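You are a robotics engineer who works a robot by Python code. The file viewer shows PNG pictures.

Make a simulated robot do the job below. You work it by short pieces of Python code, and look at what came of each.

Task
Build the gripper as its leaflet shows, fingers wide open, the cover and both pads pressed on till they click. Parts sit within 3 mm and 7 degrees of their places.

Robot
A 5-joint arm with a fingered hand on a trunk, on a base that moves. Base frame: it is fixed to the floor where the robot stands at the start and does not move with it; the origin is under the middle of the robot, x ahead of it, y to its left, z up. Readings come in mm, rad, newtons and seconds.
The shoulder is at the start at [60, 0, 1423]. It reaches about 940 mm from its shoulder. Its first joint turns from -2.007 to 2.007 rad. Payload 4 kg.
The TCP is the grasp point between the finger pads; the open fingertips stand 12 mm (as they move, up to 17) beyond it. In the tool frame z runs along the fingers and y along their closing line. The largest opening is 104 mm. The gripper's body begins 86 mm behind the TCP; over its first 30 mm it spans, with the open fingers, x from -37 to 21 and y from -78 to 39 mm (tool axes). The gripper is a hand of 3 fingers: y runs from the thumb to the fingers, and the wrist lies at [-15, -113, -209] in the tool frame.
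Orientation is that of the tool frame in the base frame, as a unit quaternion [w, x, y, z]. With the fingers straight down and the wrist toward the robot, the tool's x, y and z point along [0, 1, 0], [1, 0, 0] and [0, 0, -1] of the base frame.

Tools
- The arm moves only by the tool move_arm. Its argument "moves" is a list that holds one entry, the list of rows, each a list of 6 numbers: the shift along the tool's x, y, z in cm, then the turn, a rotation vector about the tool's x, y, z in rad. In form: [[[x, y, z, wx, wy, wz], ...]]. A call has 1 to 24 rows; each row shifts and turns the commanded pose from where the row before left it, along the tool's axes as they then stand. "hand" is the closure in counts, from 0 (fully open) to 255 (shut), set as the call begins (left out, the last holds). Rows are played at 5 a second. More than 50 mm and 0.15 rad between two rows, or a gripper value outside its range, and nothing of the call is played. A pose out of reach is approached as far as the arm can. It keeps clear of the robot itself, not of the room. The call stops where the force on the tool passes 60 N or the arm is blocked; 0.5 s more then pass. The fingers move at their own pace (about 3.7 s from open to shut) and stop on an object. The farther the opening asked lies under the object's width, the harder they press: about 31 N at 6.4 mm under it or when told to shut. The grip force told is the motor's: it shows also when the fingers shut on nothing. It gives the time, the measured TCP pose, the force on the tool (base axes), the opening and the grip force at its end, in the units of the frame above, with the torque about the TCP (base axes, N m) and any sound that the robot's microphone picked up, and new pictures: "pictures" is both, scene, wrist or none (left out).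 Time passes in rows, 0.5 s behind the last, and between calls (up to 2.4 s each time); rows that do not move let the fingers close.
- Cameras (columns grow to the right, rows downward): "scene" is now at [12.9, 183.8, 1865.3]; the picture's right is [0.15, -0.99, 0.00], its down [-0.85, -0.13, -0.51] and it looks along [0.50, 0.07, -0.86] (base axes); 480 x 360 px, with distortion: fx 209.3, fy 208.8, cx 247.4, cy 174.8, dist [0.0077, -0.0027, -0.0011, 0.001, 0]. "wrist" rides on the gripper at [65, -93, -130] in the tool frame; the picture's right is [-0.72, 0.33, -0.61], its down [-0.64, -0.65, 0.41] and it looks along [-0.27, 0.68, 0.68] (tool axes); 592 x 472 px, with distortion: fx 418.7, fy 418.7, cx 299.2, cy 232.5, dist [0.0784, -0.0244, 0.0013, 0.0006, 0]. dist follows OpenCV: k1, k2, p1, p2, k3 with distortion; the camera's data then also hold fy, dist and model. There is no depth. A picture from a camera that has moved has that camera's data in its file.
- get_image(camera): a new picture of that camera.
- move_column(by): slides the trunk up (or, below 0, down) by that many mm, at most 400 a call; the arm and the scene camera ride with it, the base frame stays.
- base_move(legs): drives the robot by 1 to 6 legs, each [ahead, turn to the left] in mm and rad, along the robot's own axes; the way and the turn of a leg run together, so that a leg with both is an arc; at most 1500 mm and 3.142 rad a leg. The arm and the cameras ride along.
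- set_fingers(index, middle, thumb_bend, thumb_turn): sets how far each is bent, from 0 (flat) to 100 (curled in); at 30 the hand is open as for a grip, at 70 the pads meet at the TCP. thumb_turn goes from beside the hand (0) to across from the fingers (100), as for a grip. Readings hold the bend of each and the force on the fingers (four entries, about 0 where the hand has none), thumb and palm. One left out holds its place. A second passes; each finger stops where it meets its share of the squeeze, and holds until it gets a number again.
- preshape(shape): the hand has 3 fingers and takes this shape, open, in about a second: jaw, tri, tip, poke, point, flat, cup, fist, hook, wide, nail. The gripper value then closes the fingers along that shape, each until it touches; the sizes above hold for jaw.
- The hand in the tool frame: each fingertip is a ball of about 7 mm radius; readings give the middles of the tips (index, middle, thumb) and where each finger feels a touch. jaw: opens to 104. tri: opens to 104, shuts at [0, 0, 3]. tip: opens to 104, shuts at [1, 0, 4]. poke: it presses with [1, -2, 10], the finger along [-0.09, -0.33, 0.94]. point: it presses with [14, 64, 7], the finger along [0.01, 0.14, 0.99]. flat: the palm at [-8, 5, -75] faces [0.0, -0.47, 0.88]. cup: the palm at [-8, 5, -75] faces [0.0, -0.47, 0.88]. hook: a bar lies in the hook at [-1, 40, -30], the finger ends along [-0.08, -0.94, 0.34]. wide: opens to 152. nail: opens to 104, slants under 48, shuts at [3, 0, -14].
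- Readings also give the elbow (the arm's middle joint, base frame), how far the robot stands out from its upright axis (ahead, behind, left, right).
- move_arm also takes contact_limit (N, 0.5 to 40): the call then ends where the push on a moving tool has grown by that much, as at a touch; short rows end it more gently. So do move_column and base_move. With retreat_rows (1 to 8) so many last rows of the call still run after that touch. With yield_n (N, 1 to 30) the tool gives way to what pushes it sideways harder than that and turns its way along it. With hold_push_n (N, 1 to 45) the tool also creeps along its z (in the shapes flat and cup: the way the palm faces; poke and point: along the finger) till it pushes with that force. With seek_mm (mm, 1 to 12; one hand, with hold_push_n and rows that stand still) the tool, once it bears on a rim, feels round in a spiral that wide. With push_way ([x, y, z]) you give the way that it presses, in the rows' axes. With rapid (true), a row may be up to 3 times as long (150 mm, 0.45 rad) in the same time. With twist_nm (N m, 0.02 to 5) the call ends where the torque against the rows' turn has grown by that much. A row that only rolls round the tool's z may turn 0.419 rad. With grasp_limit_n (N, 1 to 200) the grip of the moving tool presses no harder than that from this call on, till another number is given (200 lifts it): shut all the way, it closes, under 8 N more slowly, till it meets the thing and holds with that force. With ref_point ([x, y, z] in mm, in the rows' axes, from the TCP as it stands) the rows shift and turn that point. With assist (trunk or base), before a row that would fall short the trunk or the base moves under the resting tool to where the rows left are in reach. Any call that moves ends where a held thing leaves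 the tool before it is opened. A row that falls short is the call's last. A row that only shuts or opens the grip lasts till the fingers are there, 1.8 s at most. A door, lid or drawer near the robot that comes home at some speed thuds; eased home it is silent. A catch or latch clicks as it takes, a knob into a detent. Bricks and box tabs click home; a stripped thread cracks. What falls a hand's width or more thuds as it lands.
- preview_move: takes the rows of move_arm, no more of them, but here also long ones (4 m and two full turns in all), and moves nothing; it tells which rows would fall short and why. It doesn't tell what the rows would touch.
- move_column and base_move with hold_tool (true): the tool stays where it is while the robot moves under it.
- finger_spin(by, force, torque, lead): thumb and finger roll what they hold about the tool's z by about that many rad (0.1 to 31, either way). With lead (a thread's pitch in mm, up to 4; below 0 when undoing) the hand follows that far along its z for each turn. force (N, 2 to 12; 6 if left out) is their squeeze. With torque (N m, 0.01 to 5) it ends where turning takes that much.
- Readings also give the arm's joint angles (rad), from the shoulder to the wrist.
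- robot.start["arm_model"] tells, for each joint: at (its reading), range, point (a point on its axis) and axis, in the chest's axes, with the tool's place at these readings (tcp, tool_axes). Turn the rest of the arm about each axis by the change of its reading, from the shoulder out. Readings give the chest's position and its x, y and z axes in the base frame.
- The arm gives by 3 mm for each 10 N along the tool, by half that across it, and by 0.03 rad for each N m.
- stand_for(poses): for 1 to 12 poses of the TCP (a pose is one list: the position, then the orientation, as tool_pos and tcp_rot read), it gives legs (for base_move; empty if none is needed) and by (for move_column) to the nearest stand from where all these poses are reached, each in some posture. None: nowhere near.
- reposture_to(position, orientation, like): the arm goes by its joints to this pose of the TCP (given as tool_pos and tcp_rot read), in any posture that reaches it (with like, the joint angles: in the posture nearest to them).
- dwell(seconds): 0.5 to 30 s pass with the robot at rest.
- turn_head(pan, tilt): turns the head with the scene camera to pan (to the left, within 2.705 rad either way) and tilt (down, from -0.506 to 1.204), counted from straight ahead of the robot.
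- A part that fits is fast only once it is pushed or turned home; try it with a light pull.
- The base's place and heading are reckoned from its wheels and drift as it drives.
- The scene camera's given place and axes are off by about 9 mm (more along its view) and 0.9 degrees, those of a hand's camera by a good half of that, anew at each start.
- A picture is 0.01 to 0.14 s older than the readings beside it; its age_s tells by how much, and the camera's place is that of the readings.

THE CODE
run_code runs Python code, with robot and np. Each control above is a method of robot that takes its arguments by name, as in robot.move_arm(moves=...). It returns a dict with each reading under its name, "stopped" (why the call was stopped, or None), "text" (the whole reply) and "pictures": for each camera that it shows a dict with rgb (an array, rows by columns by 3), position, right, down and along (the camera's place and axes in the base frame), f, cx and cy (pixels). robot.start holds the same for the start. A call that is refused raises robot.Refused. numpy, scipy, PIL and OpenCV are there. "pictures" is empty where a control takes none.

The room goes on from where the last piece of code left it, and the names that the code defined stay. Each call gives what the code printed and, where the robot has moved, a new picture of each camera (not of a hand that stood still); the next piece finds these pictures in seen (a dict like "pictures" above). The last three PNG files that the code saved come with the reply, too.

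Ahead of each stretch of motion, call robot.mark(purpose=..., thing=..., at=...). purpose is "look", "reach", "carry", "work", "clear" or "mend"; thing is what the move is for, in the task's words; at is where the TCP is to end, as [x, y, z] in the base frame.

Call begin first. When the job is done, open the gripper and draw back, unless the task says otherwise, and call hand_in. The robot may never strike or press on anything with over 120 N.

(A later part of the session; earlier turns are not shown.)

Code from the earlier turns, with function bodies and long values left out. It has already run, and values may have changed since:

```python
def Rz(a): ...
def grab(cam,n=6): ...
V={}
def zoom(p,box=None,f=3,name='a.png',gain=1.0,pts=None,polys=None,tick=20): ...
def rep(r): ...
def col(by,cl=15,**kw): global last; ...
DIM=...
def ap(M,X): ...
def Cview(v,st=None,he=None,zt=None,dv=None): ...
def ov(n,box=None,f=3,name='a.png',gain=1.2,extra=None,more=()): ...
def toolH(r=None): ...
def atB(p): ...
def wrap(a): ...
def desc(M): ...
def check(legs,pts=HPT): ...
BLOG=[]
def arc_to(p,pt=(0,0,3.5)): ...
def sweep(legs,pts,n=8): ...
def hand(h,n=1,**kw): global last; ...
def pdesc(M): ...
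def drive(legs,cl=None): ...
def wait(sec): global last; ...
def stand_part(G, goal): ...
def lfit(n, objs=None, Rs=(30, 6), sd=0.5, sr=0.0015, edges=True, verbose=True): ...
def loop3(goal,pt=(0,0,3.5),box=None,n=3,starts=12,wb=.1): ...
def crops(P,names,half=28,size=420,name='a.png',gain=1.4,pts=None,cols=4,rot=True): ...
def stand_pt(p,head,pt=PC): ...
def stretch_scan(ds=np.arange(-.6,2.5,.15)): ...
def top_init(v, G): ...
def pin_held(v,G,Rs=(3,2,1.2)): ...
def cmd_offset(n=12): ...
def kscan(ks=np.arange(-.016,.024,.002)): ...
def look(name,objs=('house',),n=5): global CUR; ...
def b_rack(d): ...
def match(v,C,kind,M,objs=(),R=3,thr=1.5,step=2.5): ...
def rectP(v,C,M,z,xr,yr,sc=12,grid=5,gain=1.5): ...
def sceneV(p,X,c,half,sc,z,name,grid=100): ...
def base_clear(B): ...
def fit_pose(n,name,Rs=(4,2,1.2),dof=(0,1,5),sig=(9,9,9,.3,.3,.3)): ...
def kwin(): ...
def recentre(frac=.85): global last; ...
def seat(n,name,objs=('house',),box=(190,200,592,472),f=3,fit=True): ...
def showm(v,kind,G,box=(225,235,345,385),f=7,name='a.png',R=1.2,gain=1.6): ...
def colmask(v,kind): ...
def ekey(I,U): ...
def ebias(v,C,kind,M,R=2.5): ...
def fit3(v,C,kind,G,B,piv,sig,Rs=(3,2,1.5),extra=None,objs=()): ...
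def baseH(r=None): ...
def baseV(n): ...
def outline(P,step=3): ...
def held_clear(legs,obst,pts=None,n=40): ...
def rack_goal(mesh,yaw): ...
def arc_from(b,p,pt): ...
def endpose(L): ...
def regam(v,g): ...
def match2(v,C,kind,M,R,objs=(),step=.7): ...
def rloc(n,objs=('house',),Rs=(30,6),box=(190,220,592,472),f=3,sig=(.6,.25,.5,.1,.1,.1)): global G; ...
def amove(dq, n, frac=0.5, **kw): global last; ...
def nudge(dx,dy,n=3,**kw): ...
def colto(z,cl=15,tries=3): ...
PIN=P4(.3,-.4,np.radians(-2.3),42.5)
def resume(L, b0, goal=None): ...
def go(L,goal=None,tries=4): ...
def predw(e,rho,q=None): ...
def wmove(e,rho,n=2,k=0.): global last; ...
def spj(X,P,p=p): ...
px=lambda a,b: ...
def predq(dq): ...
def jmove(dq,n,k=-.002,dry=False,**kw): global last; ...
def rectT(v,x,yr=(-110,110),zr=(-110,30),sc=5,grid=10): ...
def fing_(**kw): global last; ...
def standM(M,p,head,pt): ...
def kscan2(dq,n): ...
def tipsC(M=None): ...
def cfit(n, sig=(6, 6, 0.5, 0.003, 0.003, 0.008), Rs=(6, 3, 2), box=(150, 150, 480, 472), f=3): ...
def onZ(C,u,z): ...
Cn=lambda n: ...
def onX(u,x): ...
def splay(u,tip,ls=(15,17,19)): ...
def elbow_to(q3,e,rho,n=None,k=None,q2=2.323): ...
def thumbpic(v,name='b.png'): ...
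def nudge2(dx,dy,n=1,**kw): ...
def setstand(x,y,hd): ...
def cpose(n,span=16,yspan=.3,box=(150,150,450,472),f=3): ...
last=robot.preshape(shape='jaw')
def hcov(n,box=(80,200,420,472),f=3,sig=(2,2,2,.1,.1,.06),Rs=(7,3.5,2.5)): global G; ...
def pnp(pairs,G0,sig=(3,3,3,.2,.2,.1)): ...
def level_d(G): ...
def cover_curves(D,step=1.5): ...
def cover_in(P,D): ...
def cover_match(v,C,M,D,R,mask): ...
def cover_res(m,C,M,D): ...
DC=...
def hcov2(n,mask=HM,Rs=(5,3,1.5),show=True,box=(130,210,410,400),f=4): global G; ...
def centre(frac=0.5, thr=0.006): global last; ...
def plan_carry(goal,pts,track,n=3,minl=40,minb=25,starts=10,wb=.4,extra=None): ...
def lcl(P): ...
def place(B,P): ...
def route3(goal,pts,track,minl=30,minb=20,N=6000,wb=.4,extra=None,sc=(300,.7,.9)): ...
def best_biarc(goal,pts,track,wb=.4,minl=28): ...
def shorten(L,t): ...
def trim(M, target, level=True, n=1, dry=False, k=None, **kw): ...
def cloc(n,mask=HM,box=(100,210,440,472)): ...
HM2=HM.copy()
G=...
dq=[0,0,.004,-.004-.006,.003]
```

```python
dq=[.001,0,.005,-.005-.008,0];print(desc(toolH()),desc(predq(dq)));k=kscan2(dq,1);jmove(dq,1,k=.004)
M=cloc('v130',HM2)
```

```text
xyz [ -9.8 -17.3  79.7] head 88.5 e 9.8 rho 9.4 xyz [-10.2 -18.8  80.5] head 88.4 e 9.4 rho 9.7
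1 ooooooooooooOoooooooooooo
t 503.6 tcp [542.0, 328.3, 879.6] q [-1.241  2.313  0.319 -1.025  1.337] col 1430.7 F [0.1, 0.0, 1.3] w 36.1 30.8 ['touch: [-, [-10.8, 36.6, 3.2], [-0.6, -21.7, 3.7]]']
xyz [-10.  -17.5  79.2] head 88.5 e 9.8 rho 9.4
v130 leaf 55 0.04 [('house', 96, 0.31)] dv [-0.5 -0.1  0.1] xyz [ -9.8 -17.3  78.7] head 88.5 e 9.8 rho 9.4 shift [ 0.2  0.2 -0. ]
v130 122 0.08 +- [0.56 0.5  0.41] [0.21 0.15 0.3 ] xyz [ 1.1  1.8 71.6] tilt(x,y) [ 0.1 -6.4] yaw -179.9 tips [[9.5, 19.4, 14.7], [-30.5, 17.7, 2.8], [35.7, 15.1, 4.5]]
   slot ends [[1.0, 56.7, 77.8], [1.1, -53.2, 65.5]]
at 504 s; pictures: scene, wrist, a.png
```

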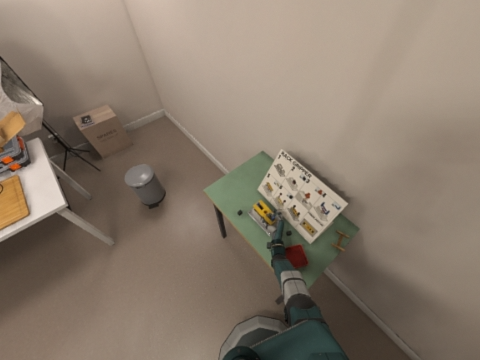

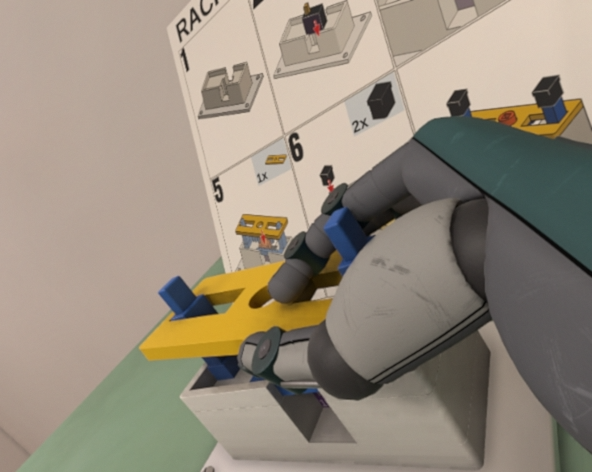

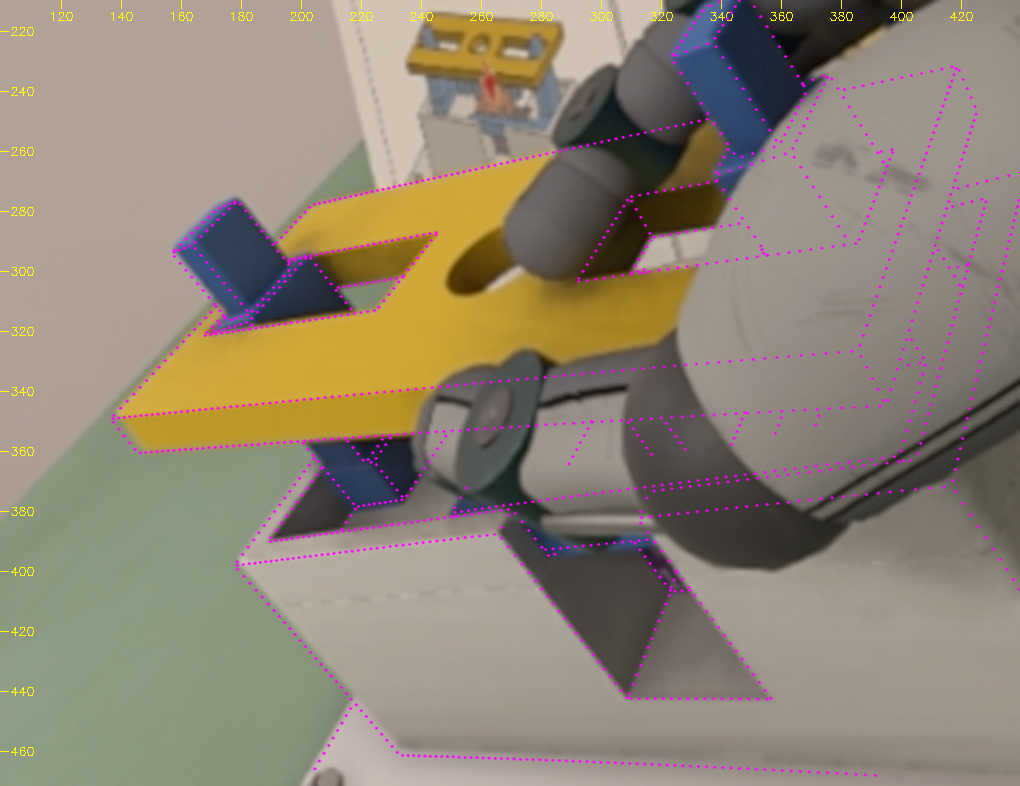

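```python
col(1.0,5)
M=cloc('v131',HM2)
```

```text
t 504.3 tcp [541.9, 328.3, 879.7] q [-1.241  2.313  0.319 -1.025  1.337] col 1430.7 F [-0.7, 0.0, 2.9] w 36.4 31.1 ['touch: [-, [-10.0, 37.0, 4.1], [-2.1, -21.0, 3.1]]', "stopped: the arm was blocked (arm near the robot's body); the commanded pose is now the measured one"]
v131 leaf 54 0.04 [('house', 109, 0.34)] dv [-0.5 -0.1  0.1] xyz [ -9.8 -17.3  78.8] head 88.5 e 9.8 rho 9.4 shift [-0.1  0.  -0.2]
v131 125 0.09 +- [0.57 0.5  0.44] [0.23 0.16 0.3 ] xyz [ 1.1  1.8 71.9] tilt(x,y) [-2.  -7.3] yaw -179.8 tips [[9.1, 19.1, 15.1], [-30.3, 17.3, 3.5], [35.6, 15.5, 4.6]]
   slot ends [[0.6, 56.7, 78.9], [1.5, -53.0, 64.9]]
at 504 s; pictures: scene, wrist, a.png
```

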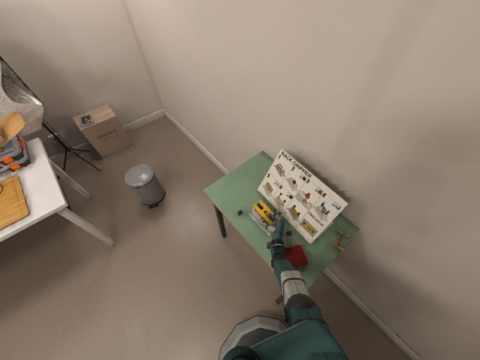

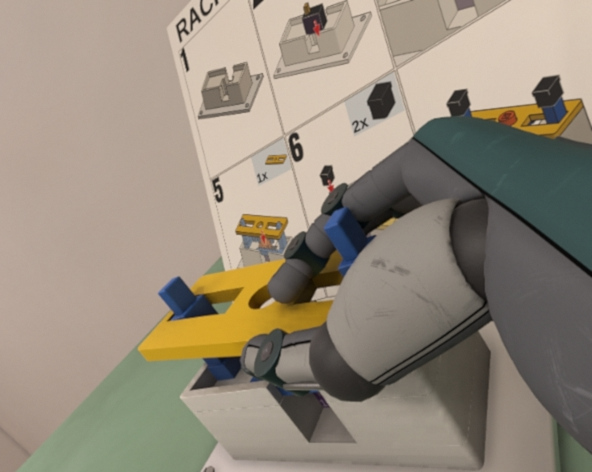

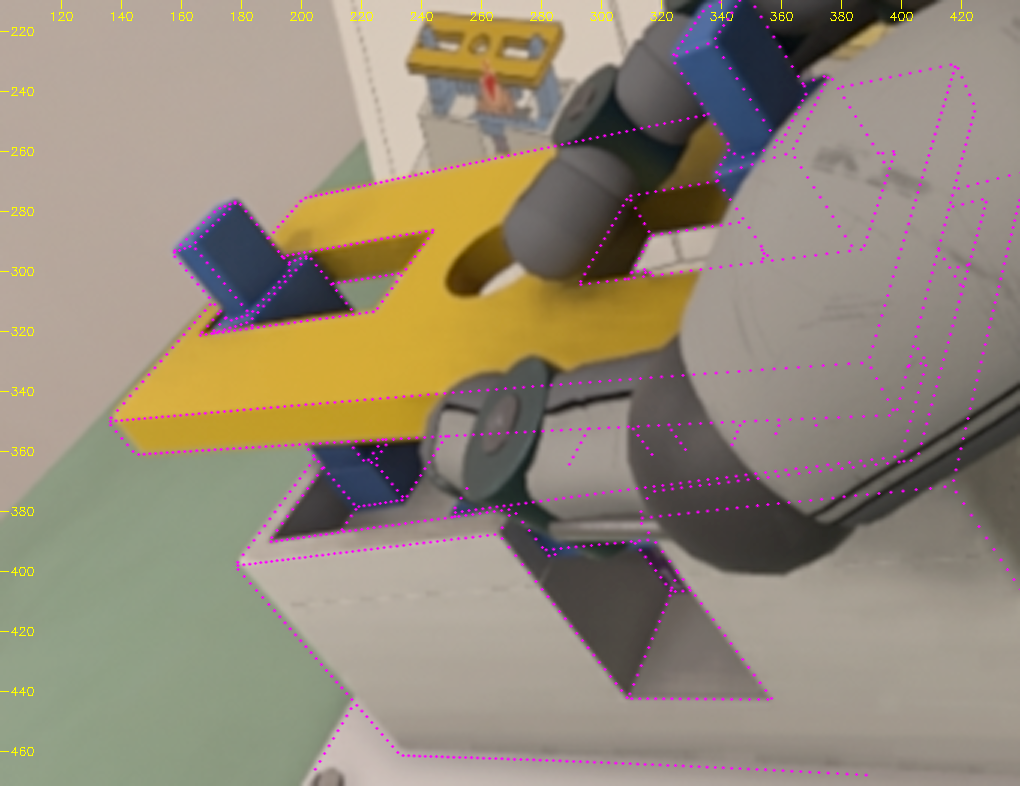

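```python
dq=[.001,0,.0068,-.0068-.014,.016];print(desc(toolH()),desc(predq(dq)),pdesc(toolH()@G),pdesc(predq(dq)@G));k=kscan2(dq,1);jmove(dq,1,k=0.)
M=cloc('v132',HM2)
```

```text
xyz [ -9.8 -17.3  79.3] head 88.5 e 9.8 rho 9.4 xyz [-10.5 -19.3  81.8] head 88.2 e 8.6 rho 9.2 xyz [ 1.1  1.8 72.4] tilt(x,y) [-2.1 -7.2] yaw -179.8 xyz [ 0.4 -0.  75.3] tilt(x,y) [-1.9 -8.4] yaw -179.9
1 ooooooooooooOoooooooooooo
t 505.1 tcp [541.8, 324.4, 883.1] q [-1.241  2.3    0.353 -1.058  1.351] col 1430.6 F [0.6, 0.5, -0.6] w 36.2 30.6 ['touch: [-, [-9.2, 36.2, 4.4], [-2.4, -21.3, 3.5]]']
xyz [-11.5 -19.4  81.1] head 88.3 e 8.8 rho 9.2
v132 leaf 57 0.04 [('house', 101, 0.48)] dv [-0.2 -0.   0. ] xyz [-10.7 -19.6  80.9] head 88.2 e 8.7 rho 9.2 shift [ 0.9 -0.2 -1.4]
v132 23 0.48 +- [1.31 0.94 0.98] [0.81 0.61 1.07] xyz [ 1.  -1.7 74.1] tilt(x,y) [-2.7 -7.2] yaw -179.4 tips [[9.9, 18.0, 15.1], [-29.4, 16.4, 3.0], [37.0, 13.6, 3.9]]
   slot ends [[0.1, 53.2, 81.0], [2.0, -56.6, 67.1]]
at 505 s; pictures: scene, wrist, a.png
```

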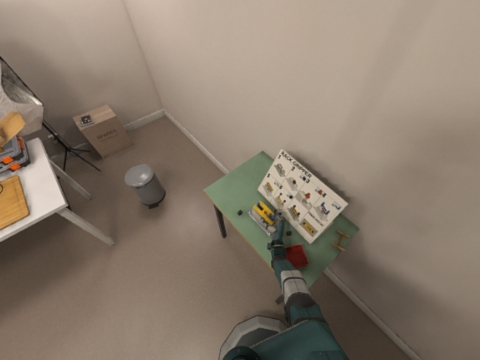

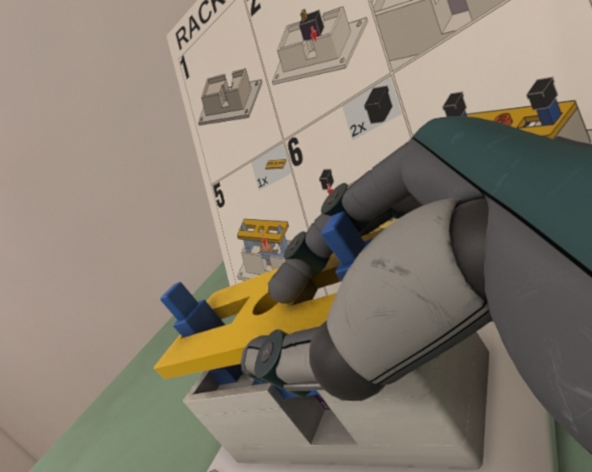

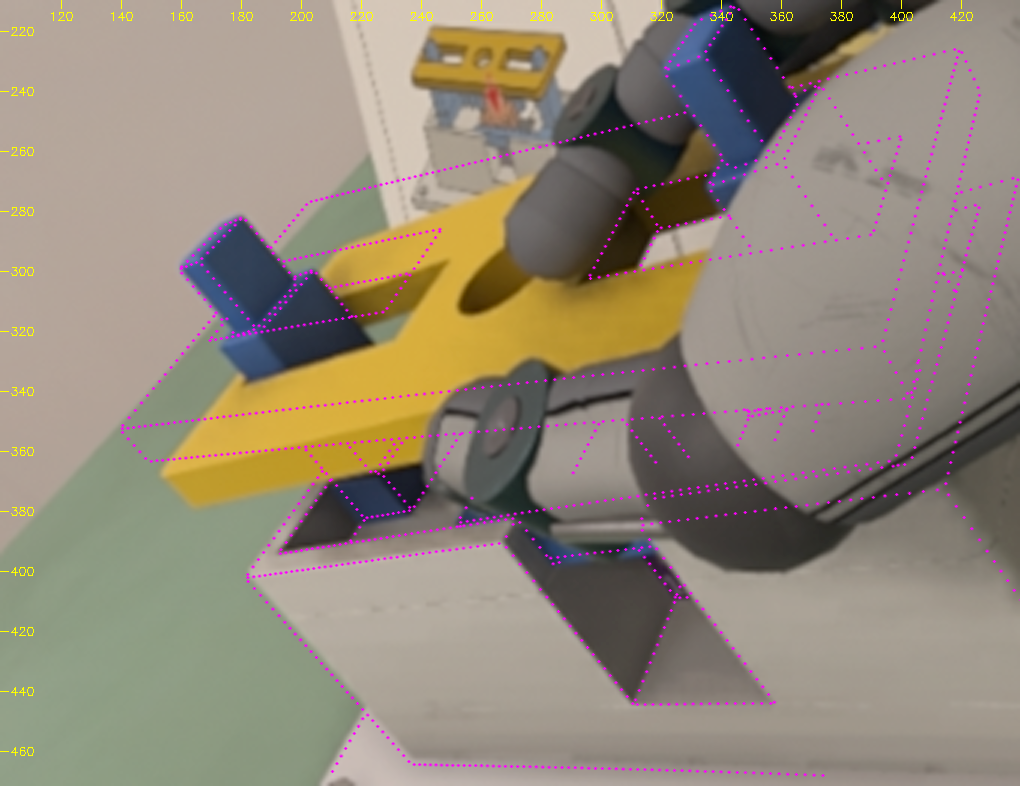

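```python
G=pnp([((28.8,-67.5,7.45),(152,367)),((-28.8,-67.5,7.45),(212,293.5)),((-9.8,-19.9,7.45),(249.5,296)),((9.8,-19.9,7.45),(231,322.5)),((28.8,-67.5,-.35),(162,378))],G,sig=(1,1,1,.2,.05,.02))
M=hcov2('v132',HM2,Rs=(3,2,1.5),box=(120,190,400,400));GL=G.copy()
```

```text
[-0.7  1.   0.9 -0.8  0.8 -1.1  0.1 -0.3 -0.5  0.6]
v132 135 0.08 +- [0.5  0.52 0.32] [0.15 0.13 0.25] xyz [-0.2 -1.3 71.4] tilt(x,y) [-2.   0.2] yaw -179.8 tips [[8.6, 20.3, 15.0], [-30.9, 16.9, 3.8], [35.6, 14.7, 4.2]]
at 505 s; pictures: a.png
```

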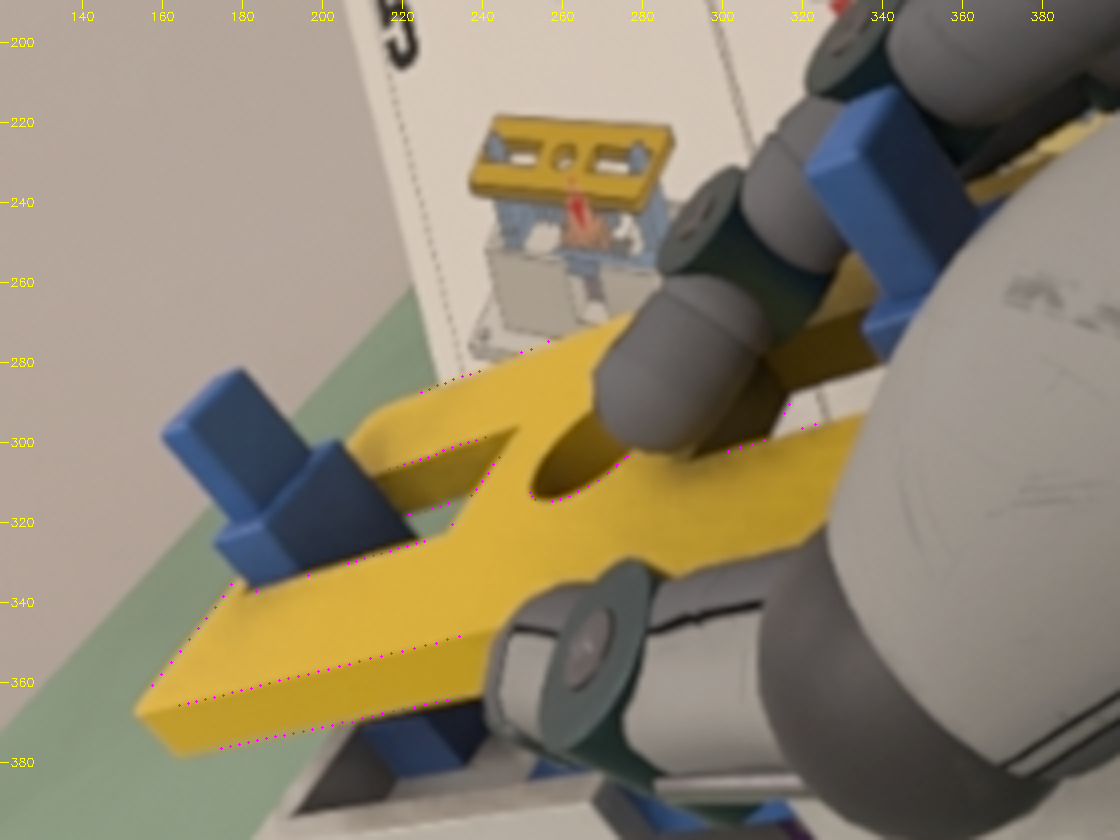

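```python
colto(last['chest position'][2]-19,1.7,tries=2);print(last['finger forces'],last['text'].split('\n')[-2:])
M=cloc('v133',HM2)
```

```text
q2 2.3 win (np.float64(-0.012), np.float64(0.018))
t 505.9 tcp [543.9, 324.3, 882.1] q [-1.241  2.304  0.342 -1.051  1.349] col 1430.3 F [-0.2, -0.3, -0.8] w 36.4 30.9 ['touch: [-, [-10.1, 36.7, 3.7], [-2.3, -20.7, 3.0]]', "stopped: the arm was blocked (arm near the robot's body); the commanded pose is now the measured one"]
q2 2.304 win (np.float64(0.004), np.float64(0.034))
t 506.2 tcp [543.8, 324.3, 882.1] q [-1.241  2.304  0.342 -1.051  1.349] col 1430.3 F [1.2, -0.5, -0.5] w 36.4 31.1 ['touch: [-, [-9.9, 37.6, 4.2], [-0.9, -21.1, 2.5]]']
t 507.3 tcp [542.6, 326.8, 879.2] q [-1.241  2.318  0.316 -1.04   1.349] col 1427.0 F [0.6, 0.1, 0.6] w 36.8 30.7 ['touch: [-, [-9.7, 37.2, 3.7], [0.4, -21.1, 2.7]]', 'stopped: the force on the tool changed by as much as was asked; the commanded pose is now the measured one']
[0.1, 24.5, 0.1, 0.1, 24.3, 0.0] ['stops so far: 59', 'stopped: the force on the tool changed by as much as was asked; the commanded pose is now the measured one']
v133 leaf 55 0.05 [('house', 99, 0.34)] dv [ 0.3  0.  -0. ] xyz [-10.3 -18.6  77.5] head 88.3 e 8.7 rho 9.3 shift [-1.   0.6  0.5]
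v133 20 0.32 +- [1.28 1.24 0.77] [0.41 0.36 0.77] xyz [ 0.4  0.9 68. ] tilt(x,y) [-1.7  2.3] yaw 176.0 tips [[7.3, 22.6, 14.3], [-31.9, 15.8, 3.5], [33.8, 17.8, 5.6]]
   slot ends [[4.4, 56.0, 65.9], [-3.6, -54.2, 70.1]]
at 507 s; pictures: scene, wrist, a.png
```

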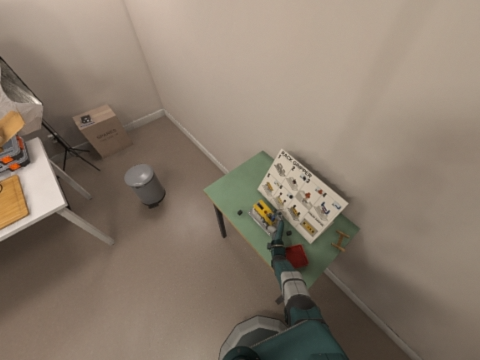

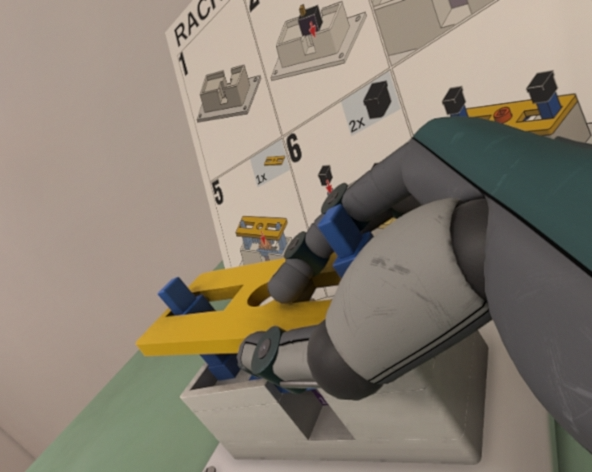

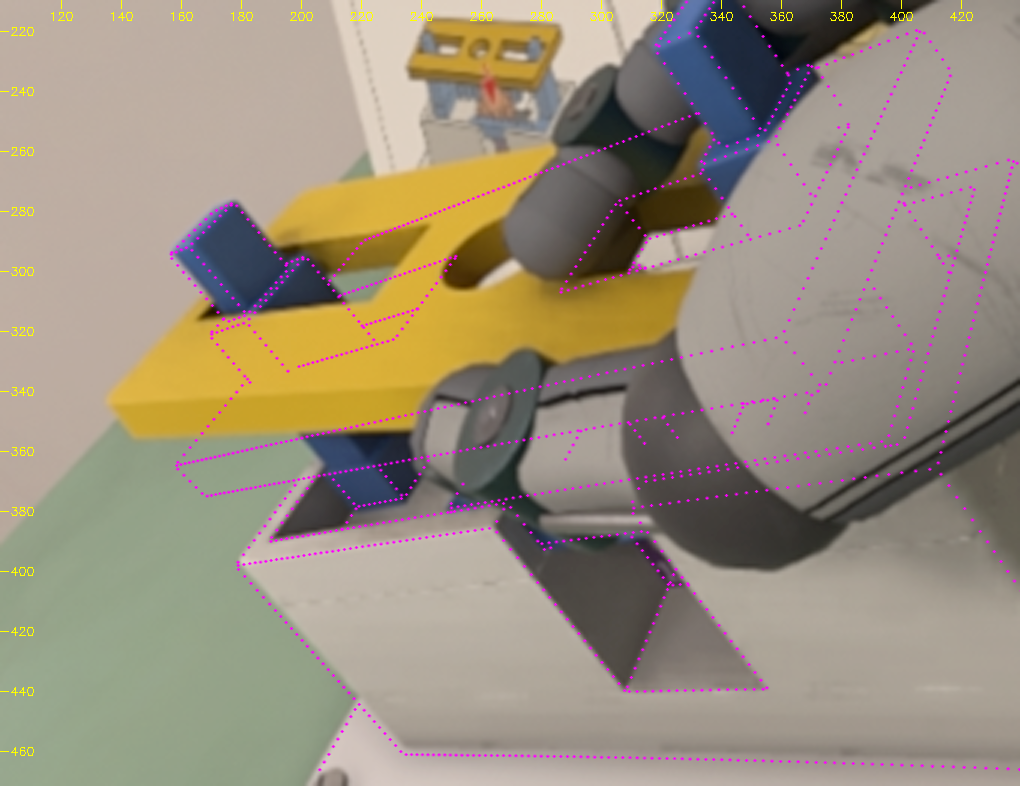

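```python
G=pnp([((28.8,-67.5,7.45),(133.5,343)),((-28.8,-67.5,7.45),(200,272.5)),((-9.8,-19.9,7.45),(243,284)),((9.8,-19.9,7.45),(223,309.5)),((9.8,-62.5,7.45),(165,316)),((28.8,-67.5,-.35),(142,355.5))],GL,sig=(1,1,1,.2,.05,.02))
M=hcov2('v133',HM2,Rs=(3,2,1.5),box=(120,190,400,400))
def rim(M):
    a=np.radians(np.arange(0,360,30));P_=ap(M,np.c_[9.6*np.cos(a),9.6*np.sin(a),0*a-.35]);r=P_[:,:2]-PIN[:2,3]
    print([(int(round(np.degrees(np.arctan2(x[1],x[0])))),round(float(np.hypot(*x)),1),round(float(z),1)) for x,z in zip(r,P_[:,2])])
rim(M);print(last['wrist_torque'],last['fingertips'])
```

```text
[-0.6  0.8  0.6 -0.4  0.9 -0.5  0.2  0.5 -0.5  0.2 -0.1 -0.3]
v133 126 0.1 +- [0.57 0.48 0.44] [0.22 0.16 0.3 ] xyz [ 1.1  1.3 71.6] tilt(x,y) [-0.7 -9.8] yaw -179.7 tips [[10.0, 19.5, 15.0], [-29.7, 18.0, 4.2], [35.9, 14.8, 4.6]]
[(169, 8.9, 71.2), (-158, 8.0, 70.4), (-121, 7.5, 69.8), (-83, 7.7, 69.6), (-48, 8.6, 69.9), (-18, 9.6, 70.6), (10, 10.6, 71.4), (36, 11.2, 72.2), (61, 11.4, 72.8), (86, 11.2, 72.9), (112, 10.7, 72.7), (139, 9.9, 72.0)]
[-0.01, -0.03, -0.03] [[4.7, 2.3, -2.6], [-10.5, 39.9, 4.5], [0.2, -24.9, 3.6]]
at 507 s; pictures: a.png
```

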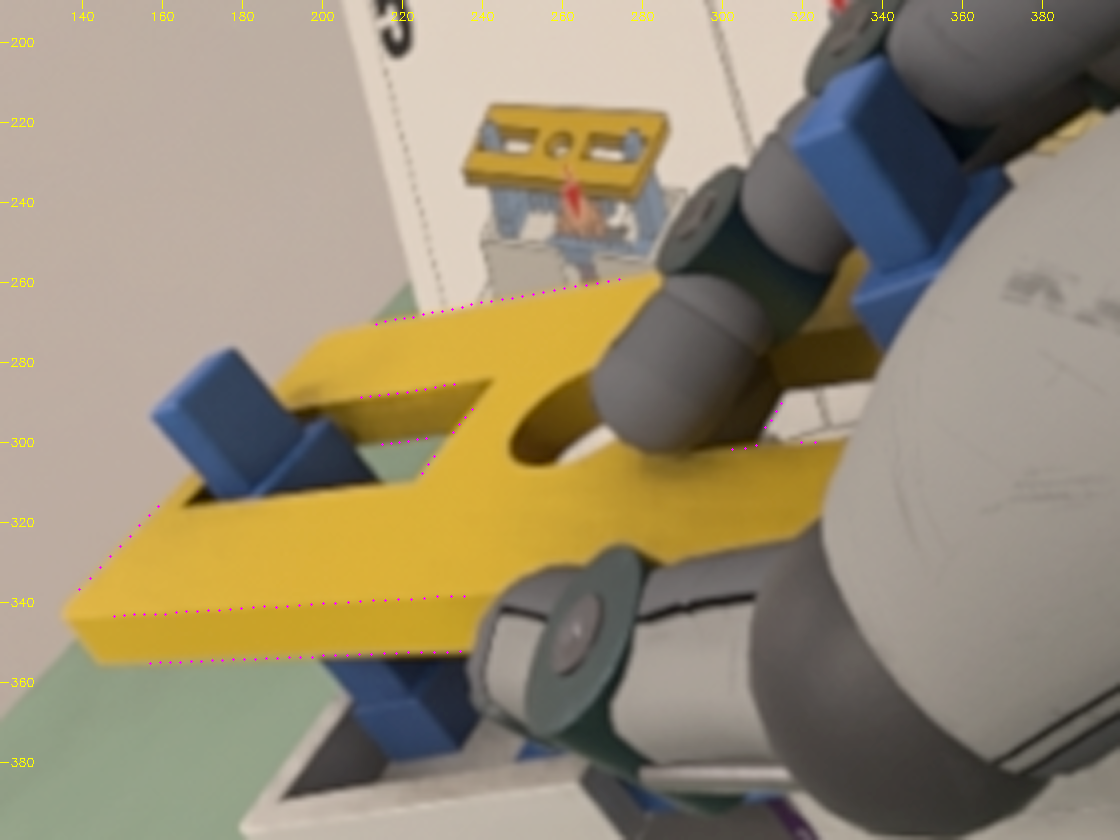

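```python
import inspect
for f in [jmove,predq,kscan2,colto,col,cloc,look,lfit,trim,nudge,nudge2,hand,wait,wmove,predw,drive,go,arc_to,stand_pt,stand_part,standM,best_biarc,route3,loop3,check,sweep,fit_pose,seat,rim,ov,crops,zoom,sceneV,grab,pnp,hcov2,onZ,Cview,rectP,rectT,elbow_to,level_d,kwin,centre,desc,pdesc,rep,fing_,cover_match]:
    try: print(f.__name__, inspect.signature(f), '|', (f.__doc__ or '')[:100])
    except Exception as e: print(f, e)
print(toolH(), baseH())
print(np.round(G,3)); print(np.round(GL,3))
print(last['text'])
import time
```

```text
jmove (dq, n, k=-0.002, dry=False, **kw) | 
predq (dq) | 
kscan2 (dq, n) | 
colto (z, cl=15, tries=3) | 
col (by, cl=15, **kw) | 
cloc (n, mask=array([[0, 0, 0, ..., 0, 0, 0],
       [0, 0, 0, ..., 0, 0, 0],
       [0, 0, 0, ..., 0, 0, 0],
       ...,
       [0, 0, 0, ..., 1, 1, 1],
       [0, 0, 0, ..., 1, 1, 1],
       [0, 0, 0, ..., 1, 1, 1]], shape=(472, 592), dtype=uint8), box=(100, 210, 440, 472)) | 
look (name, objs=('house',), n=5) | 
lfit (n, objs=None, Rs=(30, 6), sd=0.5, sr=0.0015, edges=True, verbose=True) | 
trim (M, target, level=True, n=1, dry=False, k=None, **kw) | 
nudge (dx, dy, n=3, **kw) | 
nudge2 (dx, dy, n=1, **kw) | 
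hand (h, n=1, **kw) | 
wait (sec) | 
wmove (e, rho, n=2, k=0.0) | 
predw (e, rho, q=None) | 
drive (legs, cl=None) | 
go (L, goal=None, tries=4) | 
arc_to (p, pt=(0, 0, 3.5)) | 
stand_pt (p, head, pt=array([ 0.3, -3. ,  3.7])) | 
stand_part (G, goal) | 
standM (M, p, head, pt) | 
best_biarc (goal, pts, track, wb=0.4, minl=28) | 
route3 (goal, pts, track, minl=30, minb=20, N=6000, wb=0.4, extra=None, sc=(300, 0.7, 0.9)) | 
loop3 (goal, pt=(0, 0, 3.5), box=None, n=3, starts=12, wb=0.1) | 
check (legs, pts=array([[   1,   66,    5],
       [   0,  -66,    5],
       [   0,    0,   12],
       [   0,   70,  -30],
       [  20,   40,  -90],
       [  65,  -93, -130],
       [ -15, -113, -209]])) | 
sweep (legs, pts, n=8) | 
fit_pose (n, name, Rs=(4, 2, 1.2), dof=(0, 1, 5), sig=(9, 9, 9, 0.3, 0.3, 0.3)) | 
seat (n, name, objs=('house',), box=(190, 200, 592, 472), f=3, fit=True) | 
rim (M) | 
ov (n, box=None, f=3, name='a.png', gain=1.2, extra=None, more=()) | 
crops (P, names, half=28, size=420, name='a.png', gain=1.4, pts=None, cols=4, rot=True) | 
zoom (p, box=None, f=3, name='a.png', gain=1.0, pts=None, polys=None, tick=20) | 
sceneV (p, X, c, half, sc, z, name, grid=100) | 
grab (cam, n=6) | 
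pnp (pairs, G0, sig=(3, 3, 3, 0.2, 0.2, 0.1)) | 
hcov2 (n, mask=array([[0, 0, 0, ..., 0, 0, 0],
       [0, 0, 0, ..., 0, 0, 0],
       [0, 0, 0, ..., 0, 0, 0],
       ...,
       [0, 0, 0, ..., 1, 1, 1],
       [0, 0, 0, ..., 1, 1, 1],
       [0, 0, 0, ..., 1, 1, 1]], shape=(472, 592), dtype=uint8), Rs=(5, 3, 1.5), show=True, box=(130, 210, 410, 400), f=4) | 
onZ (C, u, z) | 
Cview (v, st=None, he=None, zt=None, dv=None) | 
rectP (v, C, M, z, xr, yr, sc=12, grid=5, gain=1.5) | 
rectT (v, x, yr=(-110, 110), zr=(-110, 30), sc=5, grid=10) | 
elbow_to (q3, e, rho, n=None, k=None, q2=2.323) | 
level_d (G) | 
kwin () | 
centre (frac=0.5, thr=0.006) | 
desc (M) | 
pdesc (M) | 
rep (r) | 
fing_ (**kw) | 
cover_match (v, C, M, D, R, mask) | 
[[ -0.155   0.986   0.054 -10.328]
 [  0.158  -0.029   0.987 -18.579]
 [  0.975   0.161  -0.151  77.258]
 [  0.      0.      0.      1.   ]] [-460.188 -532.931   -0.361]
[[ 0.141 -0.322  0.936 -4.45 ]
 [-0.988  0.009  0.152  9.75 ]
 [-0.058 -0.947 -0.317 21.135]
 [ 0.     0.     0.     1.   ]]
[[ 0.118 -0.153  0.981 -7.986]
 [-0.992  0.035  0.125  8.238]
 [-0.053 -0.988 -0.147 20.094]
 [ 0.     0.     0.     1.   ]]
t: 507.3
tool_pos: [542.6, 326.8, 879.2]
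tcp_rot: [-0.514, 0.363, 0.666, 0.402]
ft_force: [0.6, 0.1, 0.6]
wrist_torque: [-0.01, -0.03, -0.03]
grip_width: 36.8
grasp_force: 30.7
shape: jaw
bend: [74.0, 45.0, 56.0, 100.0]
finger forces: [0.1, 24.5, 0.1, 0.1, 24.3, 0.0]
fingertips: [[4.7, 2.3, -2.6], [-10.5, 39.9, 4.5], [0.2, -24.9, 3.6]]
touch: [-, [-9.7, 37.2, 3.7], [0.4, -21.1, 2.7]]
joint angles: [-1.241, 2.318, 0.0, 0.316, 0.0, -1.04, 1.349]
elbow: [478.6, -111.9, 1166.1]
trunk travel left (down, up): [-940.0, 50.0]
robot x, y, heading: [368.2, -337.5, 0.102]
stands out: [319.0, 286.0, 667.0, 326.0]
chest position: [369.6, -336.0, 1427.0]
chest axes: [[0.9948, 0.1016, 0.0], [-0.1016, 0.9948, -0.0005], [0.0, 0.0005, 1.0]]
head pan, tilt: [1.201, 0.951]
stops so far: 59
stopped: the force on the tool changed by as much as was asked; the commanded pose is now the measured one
at 507 s; pictures: none, as the robot has not moved
```

```python
M0=predq([0,0,0,0,0])
print(type(M0)); print(M0 if not isinstance(M0,tuple) else M0)
for i in range(5):
    d=np.zeros(5); d[i]=0.01
    M=predq(d); print(i,np.round(M[:3,3]-M0[:3,3],2), np.round((M@GL)[:3,3]-(M0@GL)[:3,3],2))
M=predq([.001,0,.0068,-.0068-.014,.016]); print(np.round(M[:3,3]-M0[:3,3],2), np.round((M@GL)[:3,3]-(M0@GL)[:3,3],2))
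print(pdesc(toolH()@GL), pdesc(toolH()@G), DIM['cover'] if 'cover' in DIM else None, DC)
```

```text
<class 'numpy.ndarray'>
[[ -0.155   0.986   0.054 -10.328]
 [  0.158  -0.029   0.987 -18.579]
 [  0.975   0.161  -0.151  77.258]
 [  0.      0.      0.      1.   ]]
0 [ 5.34 -3.97  0.  ] [ 5.52 -4.07  0.  ]
1 [-3.52 -4.25 -6.61] [-3.58 -4.33 -6.82]
2 [-1.86 -2.26 -4.39] [-1.92 -2.33 -4.6 ]
3 [ 0.    0.   -2.35] [-0.06 -0.07 -2.56]
4 [ 0.06 -0.04  0.38] [-0.01  0.02  0.41]
[-0.67 -2.03  2.51] [-0.68 -1.85  2.86]
xyz [ 0.1 -0.3 67.8] tilt(x,y) [-2.1  0.3] yaw -179.7 xyz [ 1.1  1.3 71.3] tilt(x,y) [-0.7 -9.7] yaw -179.7 [28.769 67.54   7.797  9.775 19.857 62.555 -0.35 ] [28.769 67.54   7.797  9.775 19.857 62.555  9.598]
at 507 s; pictures: none, as the robot has not moved
```

```python
robot.mark(purpose="carry", thing="cover", at=list(map(float,atB([-11,-20.7,62]))))
dq=[.0012,0,.0072,-.0072-.0075,.004]
M=predq(dq); print(np.round(M[:3,3]-M0[:3,3],2))
jmove(dq,1,k=0.)
print(desc(toolH()), last['ft_force'])
look('v134',('house',)); lfit('v134',Rs=(8,4))
zoom(V['v134'],(100,180,440,472),3,'a.png',1.3) if 'rgb' in V['v134'] else print(V['v134'].keys())
```

```text
[-0.69 -2.12  0.45]
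t 508.2 tcp [543.0, 322.8, 879.1] q [-1.239  2.316  0.326 -1.058  1.349] col 1426.9 F [0.0, 0.6, 0.3] w 36.5 31.0 ['touch: [-, [-10.4, 36.8, 3.4], [-0.4, -20.8, 3.1]]']
xyz [-10.5 -20.8  78.4] head 88.1 e 8.4 rho 9.6
xyz [-10.5 -20.8  78.4] head 88.1 e 8.4 rho 9.6 [0.0, 0.6, 0.3]
v134 leaf 29 0.06 [('house', 90, 0.35)] dv [-0.6 -0.1  0.1] xyz [-11.3 -20.6  77.8] head 88.1 e 8.3 rho 9.6 shift [-0.8  0.2 -0.6]
dict_keys(['w', 's', 'r', 'st', 'dv', 'objs', 'g', 'm', 'L'])
at 508 s; pictures: scene, wrist
```

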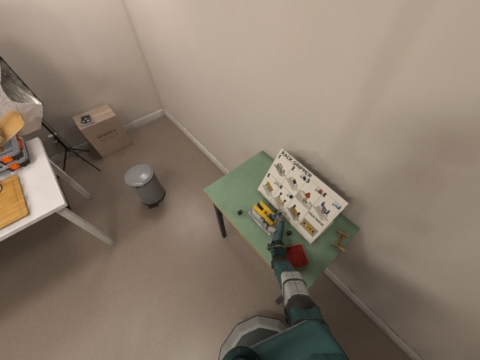

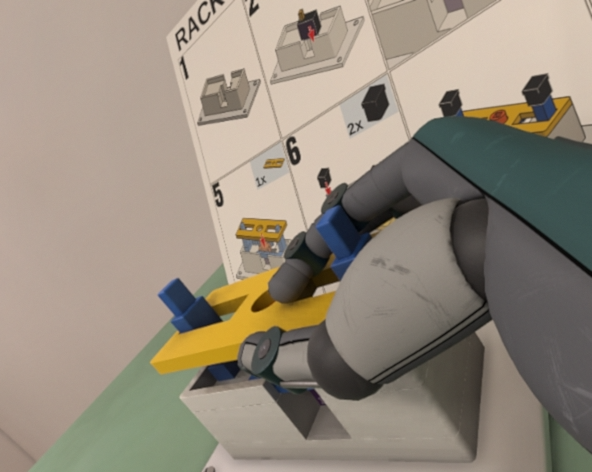

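```python
Gt=G.copy()
try:
    r=hcov2('v134',HM2)
    print(r)
except Exception as e: print('err',e)
print(pdesc(toolH()@G))
a=V['v133']['w']['rgb'].astype(float); b=V['v134']['w']['rgb'].astype(float)
from PIL import Image
im=np.hstack([a[200:420,130:400],b[200:420,130:400]])
Image.fromarray(np.clip(im*1.3,0,255).astype(np.uint8)).resize((im.shape[1]*3,im.shape[0]*3),Image.BICUBIC).save('b.png')
```

```text
v134 24 0.42 +- [1.34 0.9  0.88] [0.75 0.45 1.17] xyz [ 0.6 -1.5 71.9] tilt(x,y) [ 1.8 -8.5] yaw -179.2 tips [[11.1, 19.0, 13.9], [-29.9, 17.6, 5.3], [36.4, 14.0, 2.4]]
[[-0.999  0.009  0.031  0.574]
 [-0.013 -0.989 -0.148 -1.546]
 [ 0.03  -0.149  0.988 71.875]
 [ 0.     0.     0.     1.   ]]
xyz [ 0.6 -1.6 72.5] tilt(x,y) [ 1.8 -8.5] yaw -179.2
at 508 s; pictures: a.png, b.png
```

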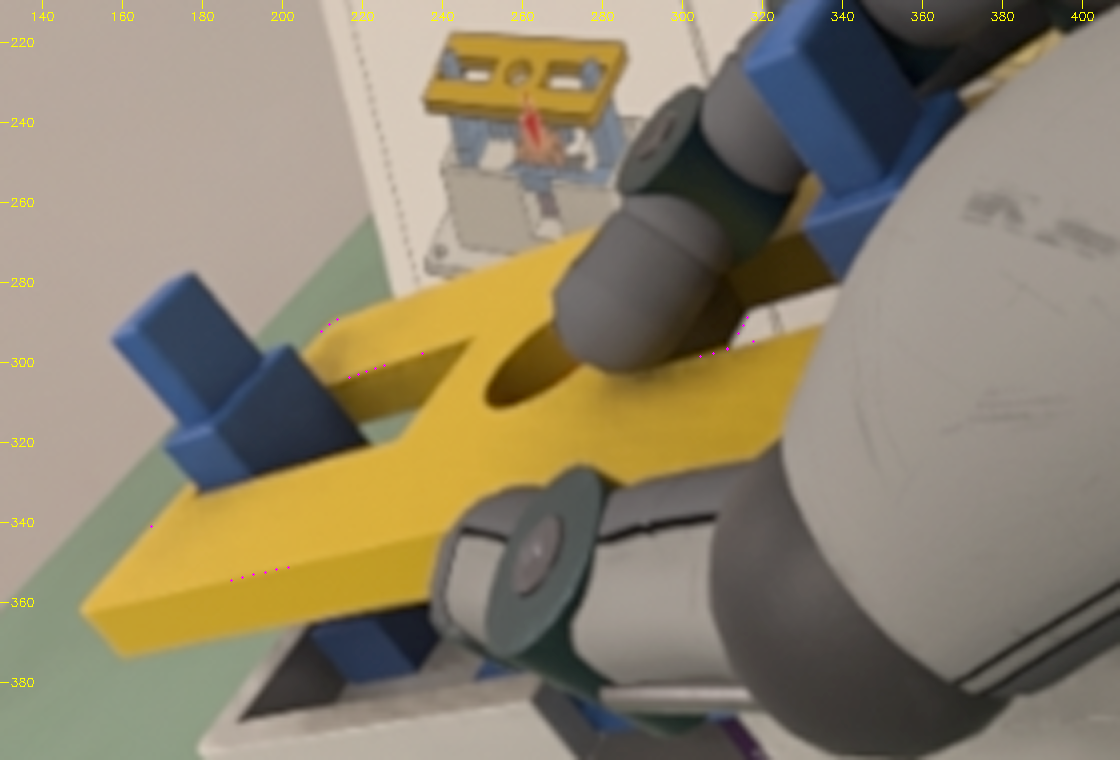

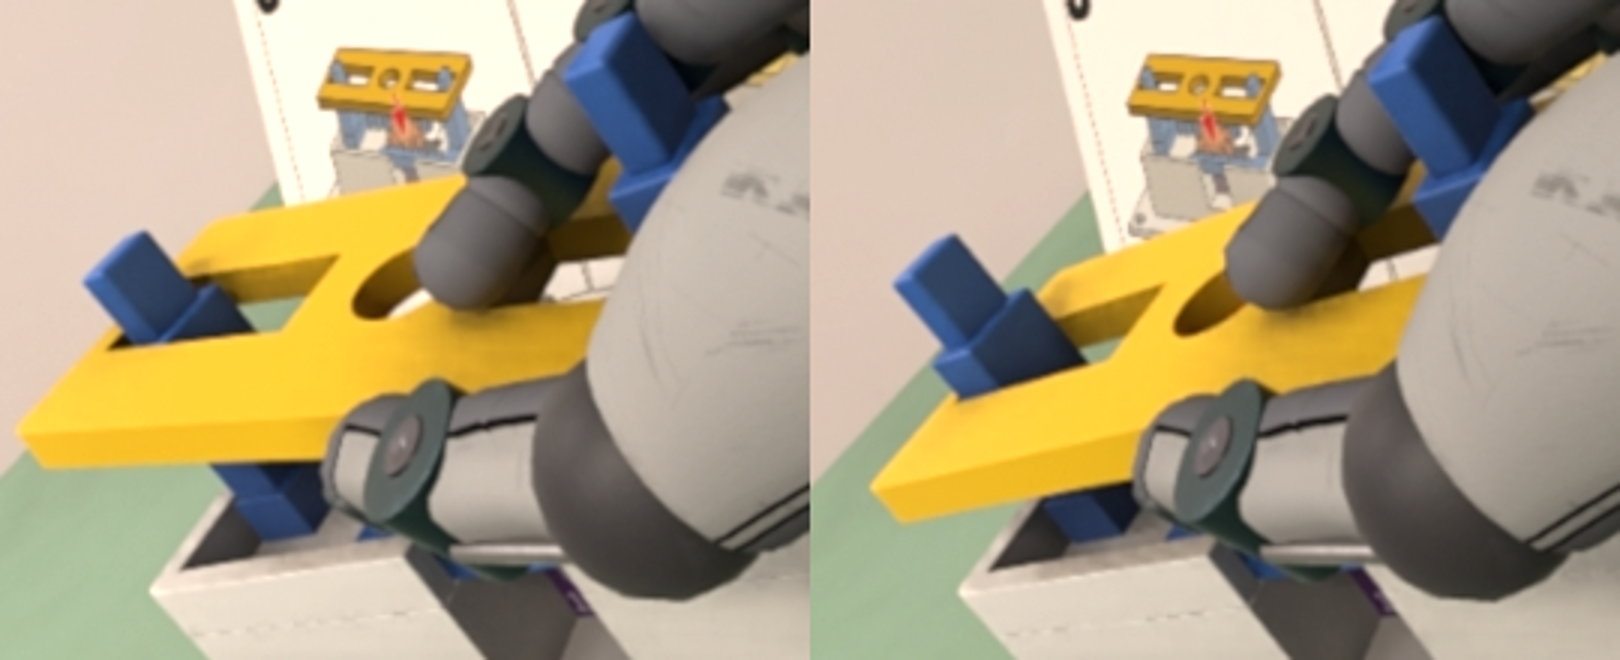

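```python
G=GL.copy()
r=hcov2('v134',HM2); print(pdesc(r)); print(rim(r))
```

```text
v134 121 0.07 +- [0.59 0.6  0.36] [0.17 0.13 0.3 ] xyz [-0.2 -1.5 69.4] tilt(x,y) [-0.6 -1.2] yaw -179.9 tips [[9.7, 20.8, 14.3], [-30.9, 17.8, 4.3], [35.5, 14.6, 4.6]]
xyz [-0.2 -1.5 69.4] tilt(x,y) [-0.6 -1.2] yaw -179.9
[(-174, 10.1, 68.9), (-146, 10.6, 68.8), (-119, 10.8, 68.8), (-92, 10.7, 68.8), (-65, 10.4, 68.9), (-37, 9.8, 69.0), (-7, 9.2, 69.1), (25, 8.7, 69.2), (59, 8.4, 69.2), (93, 8.5, 69.2), (126, 8.9, 69.1), (157, 9.5, 69.0)]
None
at 508 s; pictures: a.png
```

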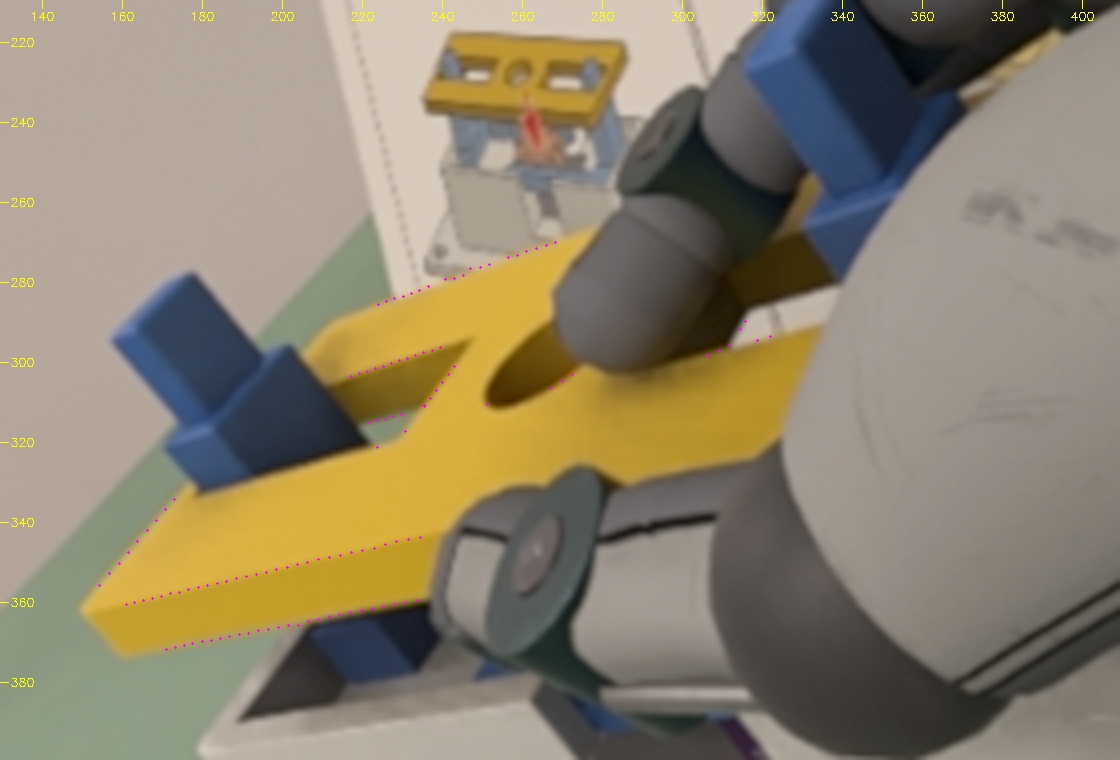

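```python
GL=G.copy()
robot.mark(purpose="carry", thing="cover", at=list(map(float,atB([-11,-20.3,61]))))
colto(1427-17,2.5)
print(desc(toolH()), last['ft_force'], last['stopped'])
print([l for l in last['text'].split('\n') if 'sound' in l.lower() or 'click' in l.lower()])
look('v135',('house',)); lfit('v135',Rs=(8,4))
zoom(V['v135']['w'],(100,180,440,472),3,'b.png',1.3)
```

```text
q2 2.316 win (np.float64(-0.012), np.float64(0.008))
t 509.0 tcp [542.8, 322.8, 879.0] q [-1.241  2.316  0.325 -1.056  1.349] col 1426.6 F [0.3, -0.3, -1.0] w 36.5 31.2 ['touch: [-, [-9.6, 37.1, 4.0], [0.3, -20.8, 3.1]]', "stopped: the arm was blocked (arm near the robot's body); the commanded pose is now the measured one"]
q2 2.316 win (np.float64(0.006), np.float64(0.008))
t 509.3 tcp [542.9, 322.9, 878.9] q [-1.241  2.316  0.326 -1.058  1.349] col 1426.6 F [0.2, -0.1, -0.5] w 36.5 31.3 ['touch: [-, [-9.9, 36.8, 4.2], [-0.5, -20.9, 3.3]]']
t 511.0 tcp [542.0, 322.7, 866.4] q [-1.241  2.318  0.326 -1.058  1.349] col 1414.0 F [-0.3, 1.1, -0.4] w 36.5 30.8 ['touch: [[7.6, 19.8, -31.8], [-10.3, 36.9, 3.9], [0.4, -20.4, 2.9]]', 'stopped: the force on the tool changed by as much as was asked; the commanded pose is now the measured one']
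xyz [-13.3 -21.4  64.4] head 88.2 e 8.4 rho 9.6 [-0.3, 1.1, -0.4] the force on the tool changed by as much as was asked; the commanded pose is now the measured one
[]
v135 leaf 33 0.07 [('house', 81, 0.45)] dv [ 0.8  0.1 -0.1] xyz [-12.  -20.7  65.2] head 88.1 e 8.3 rho 9.6 shift [ 1.4  0.7 -0.7]
at 511 s; pictures: scene, wrist, b.png
```

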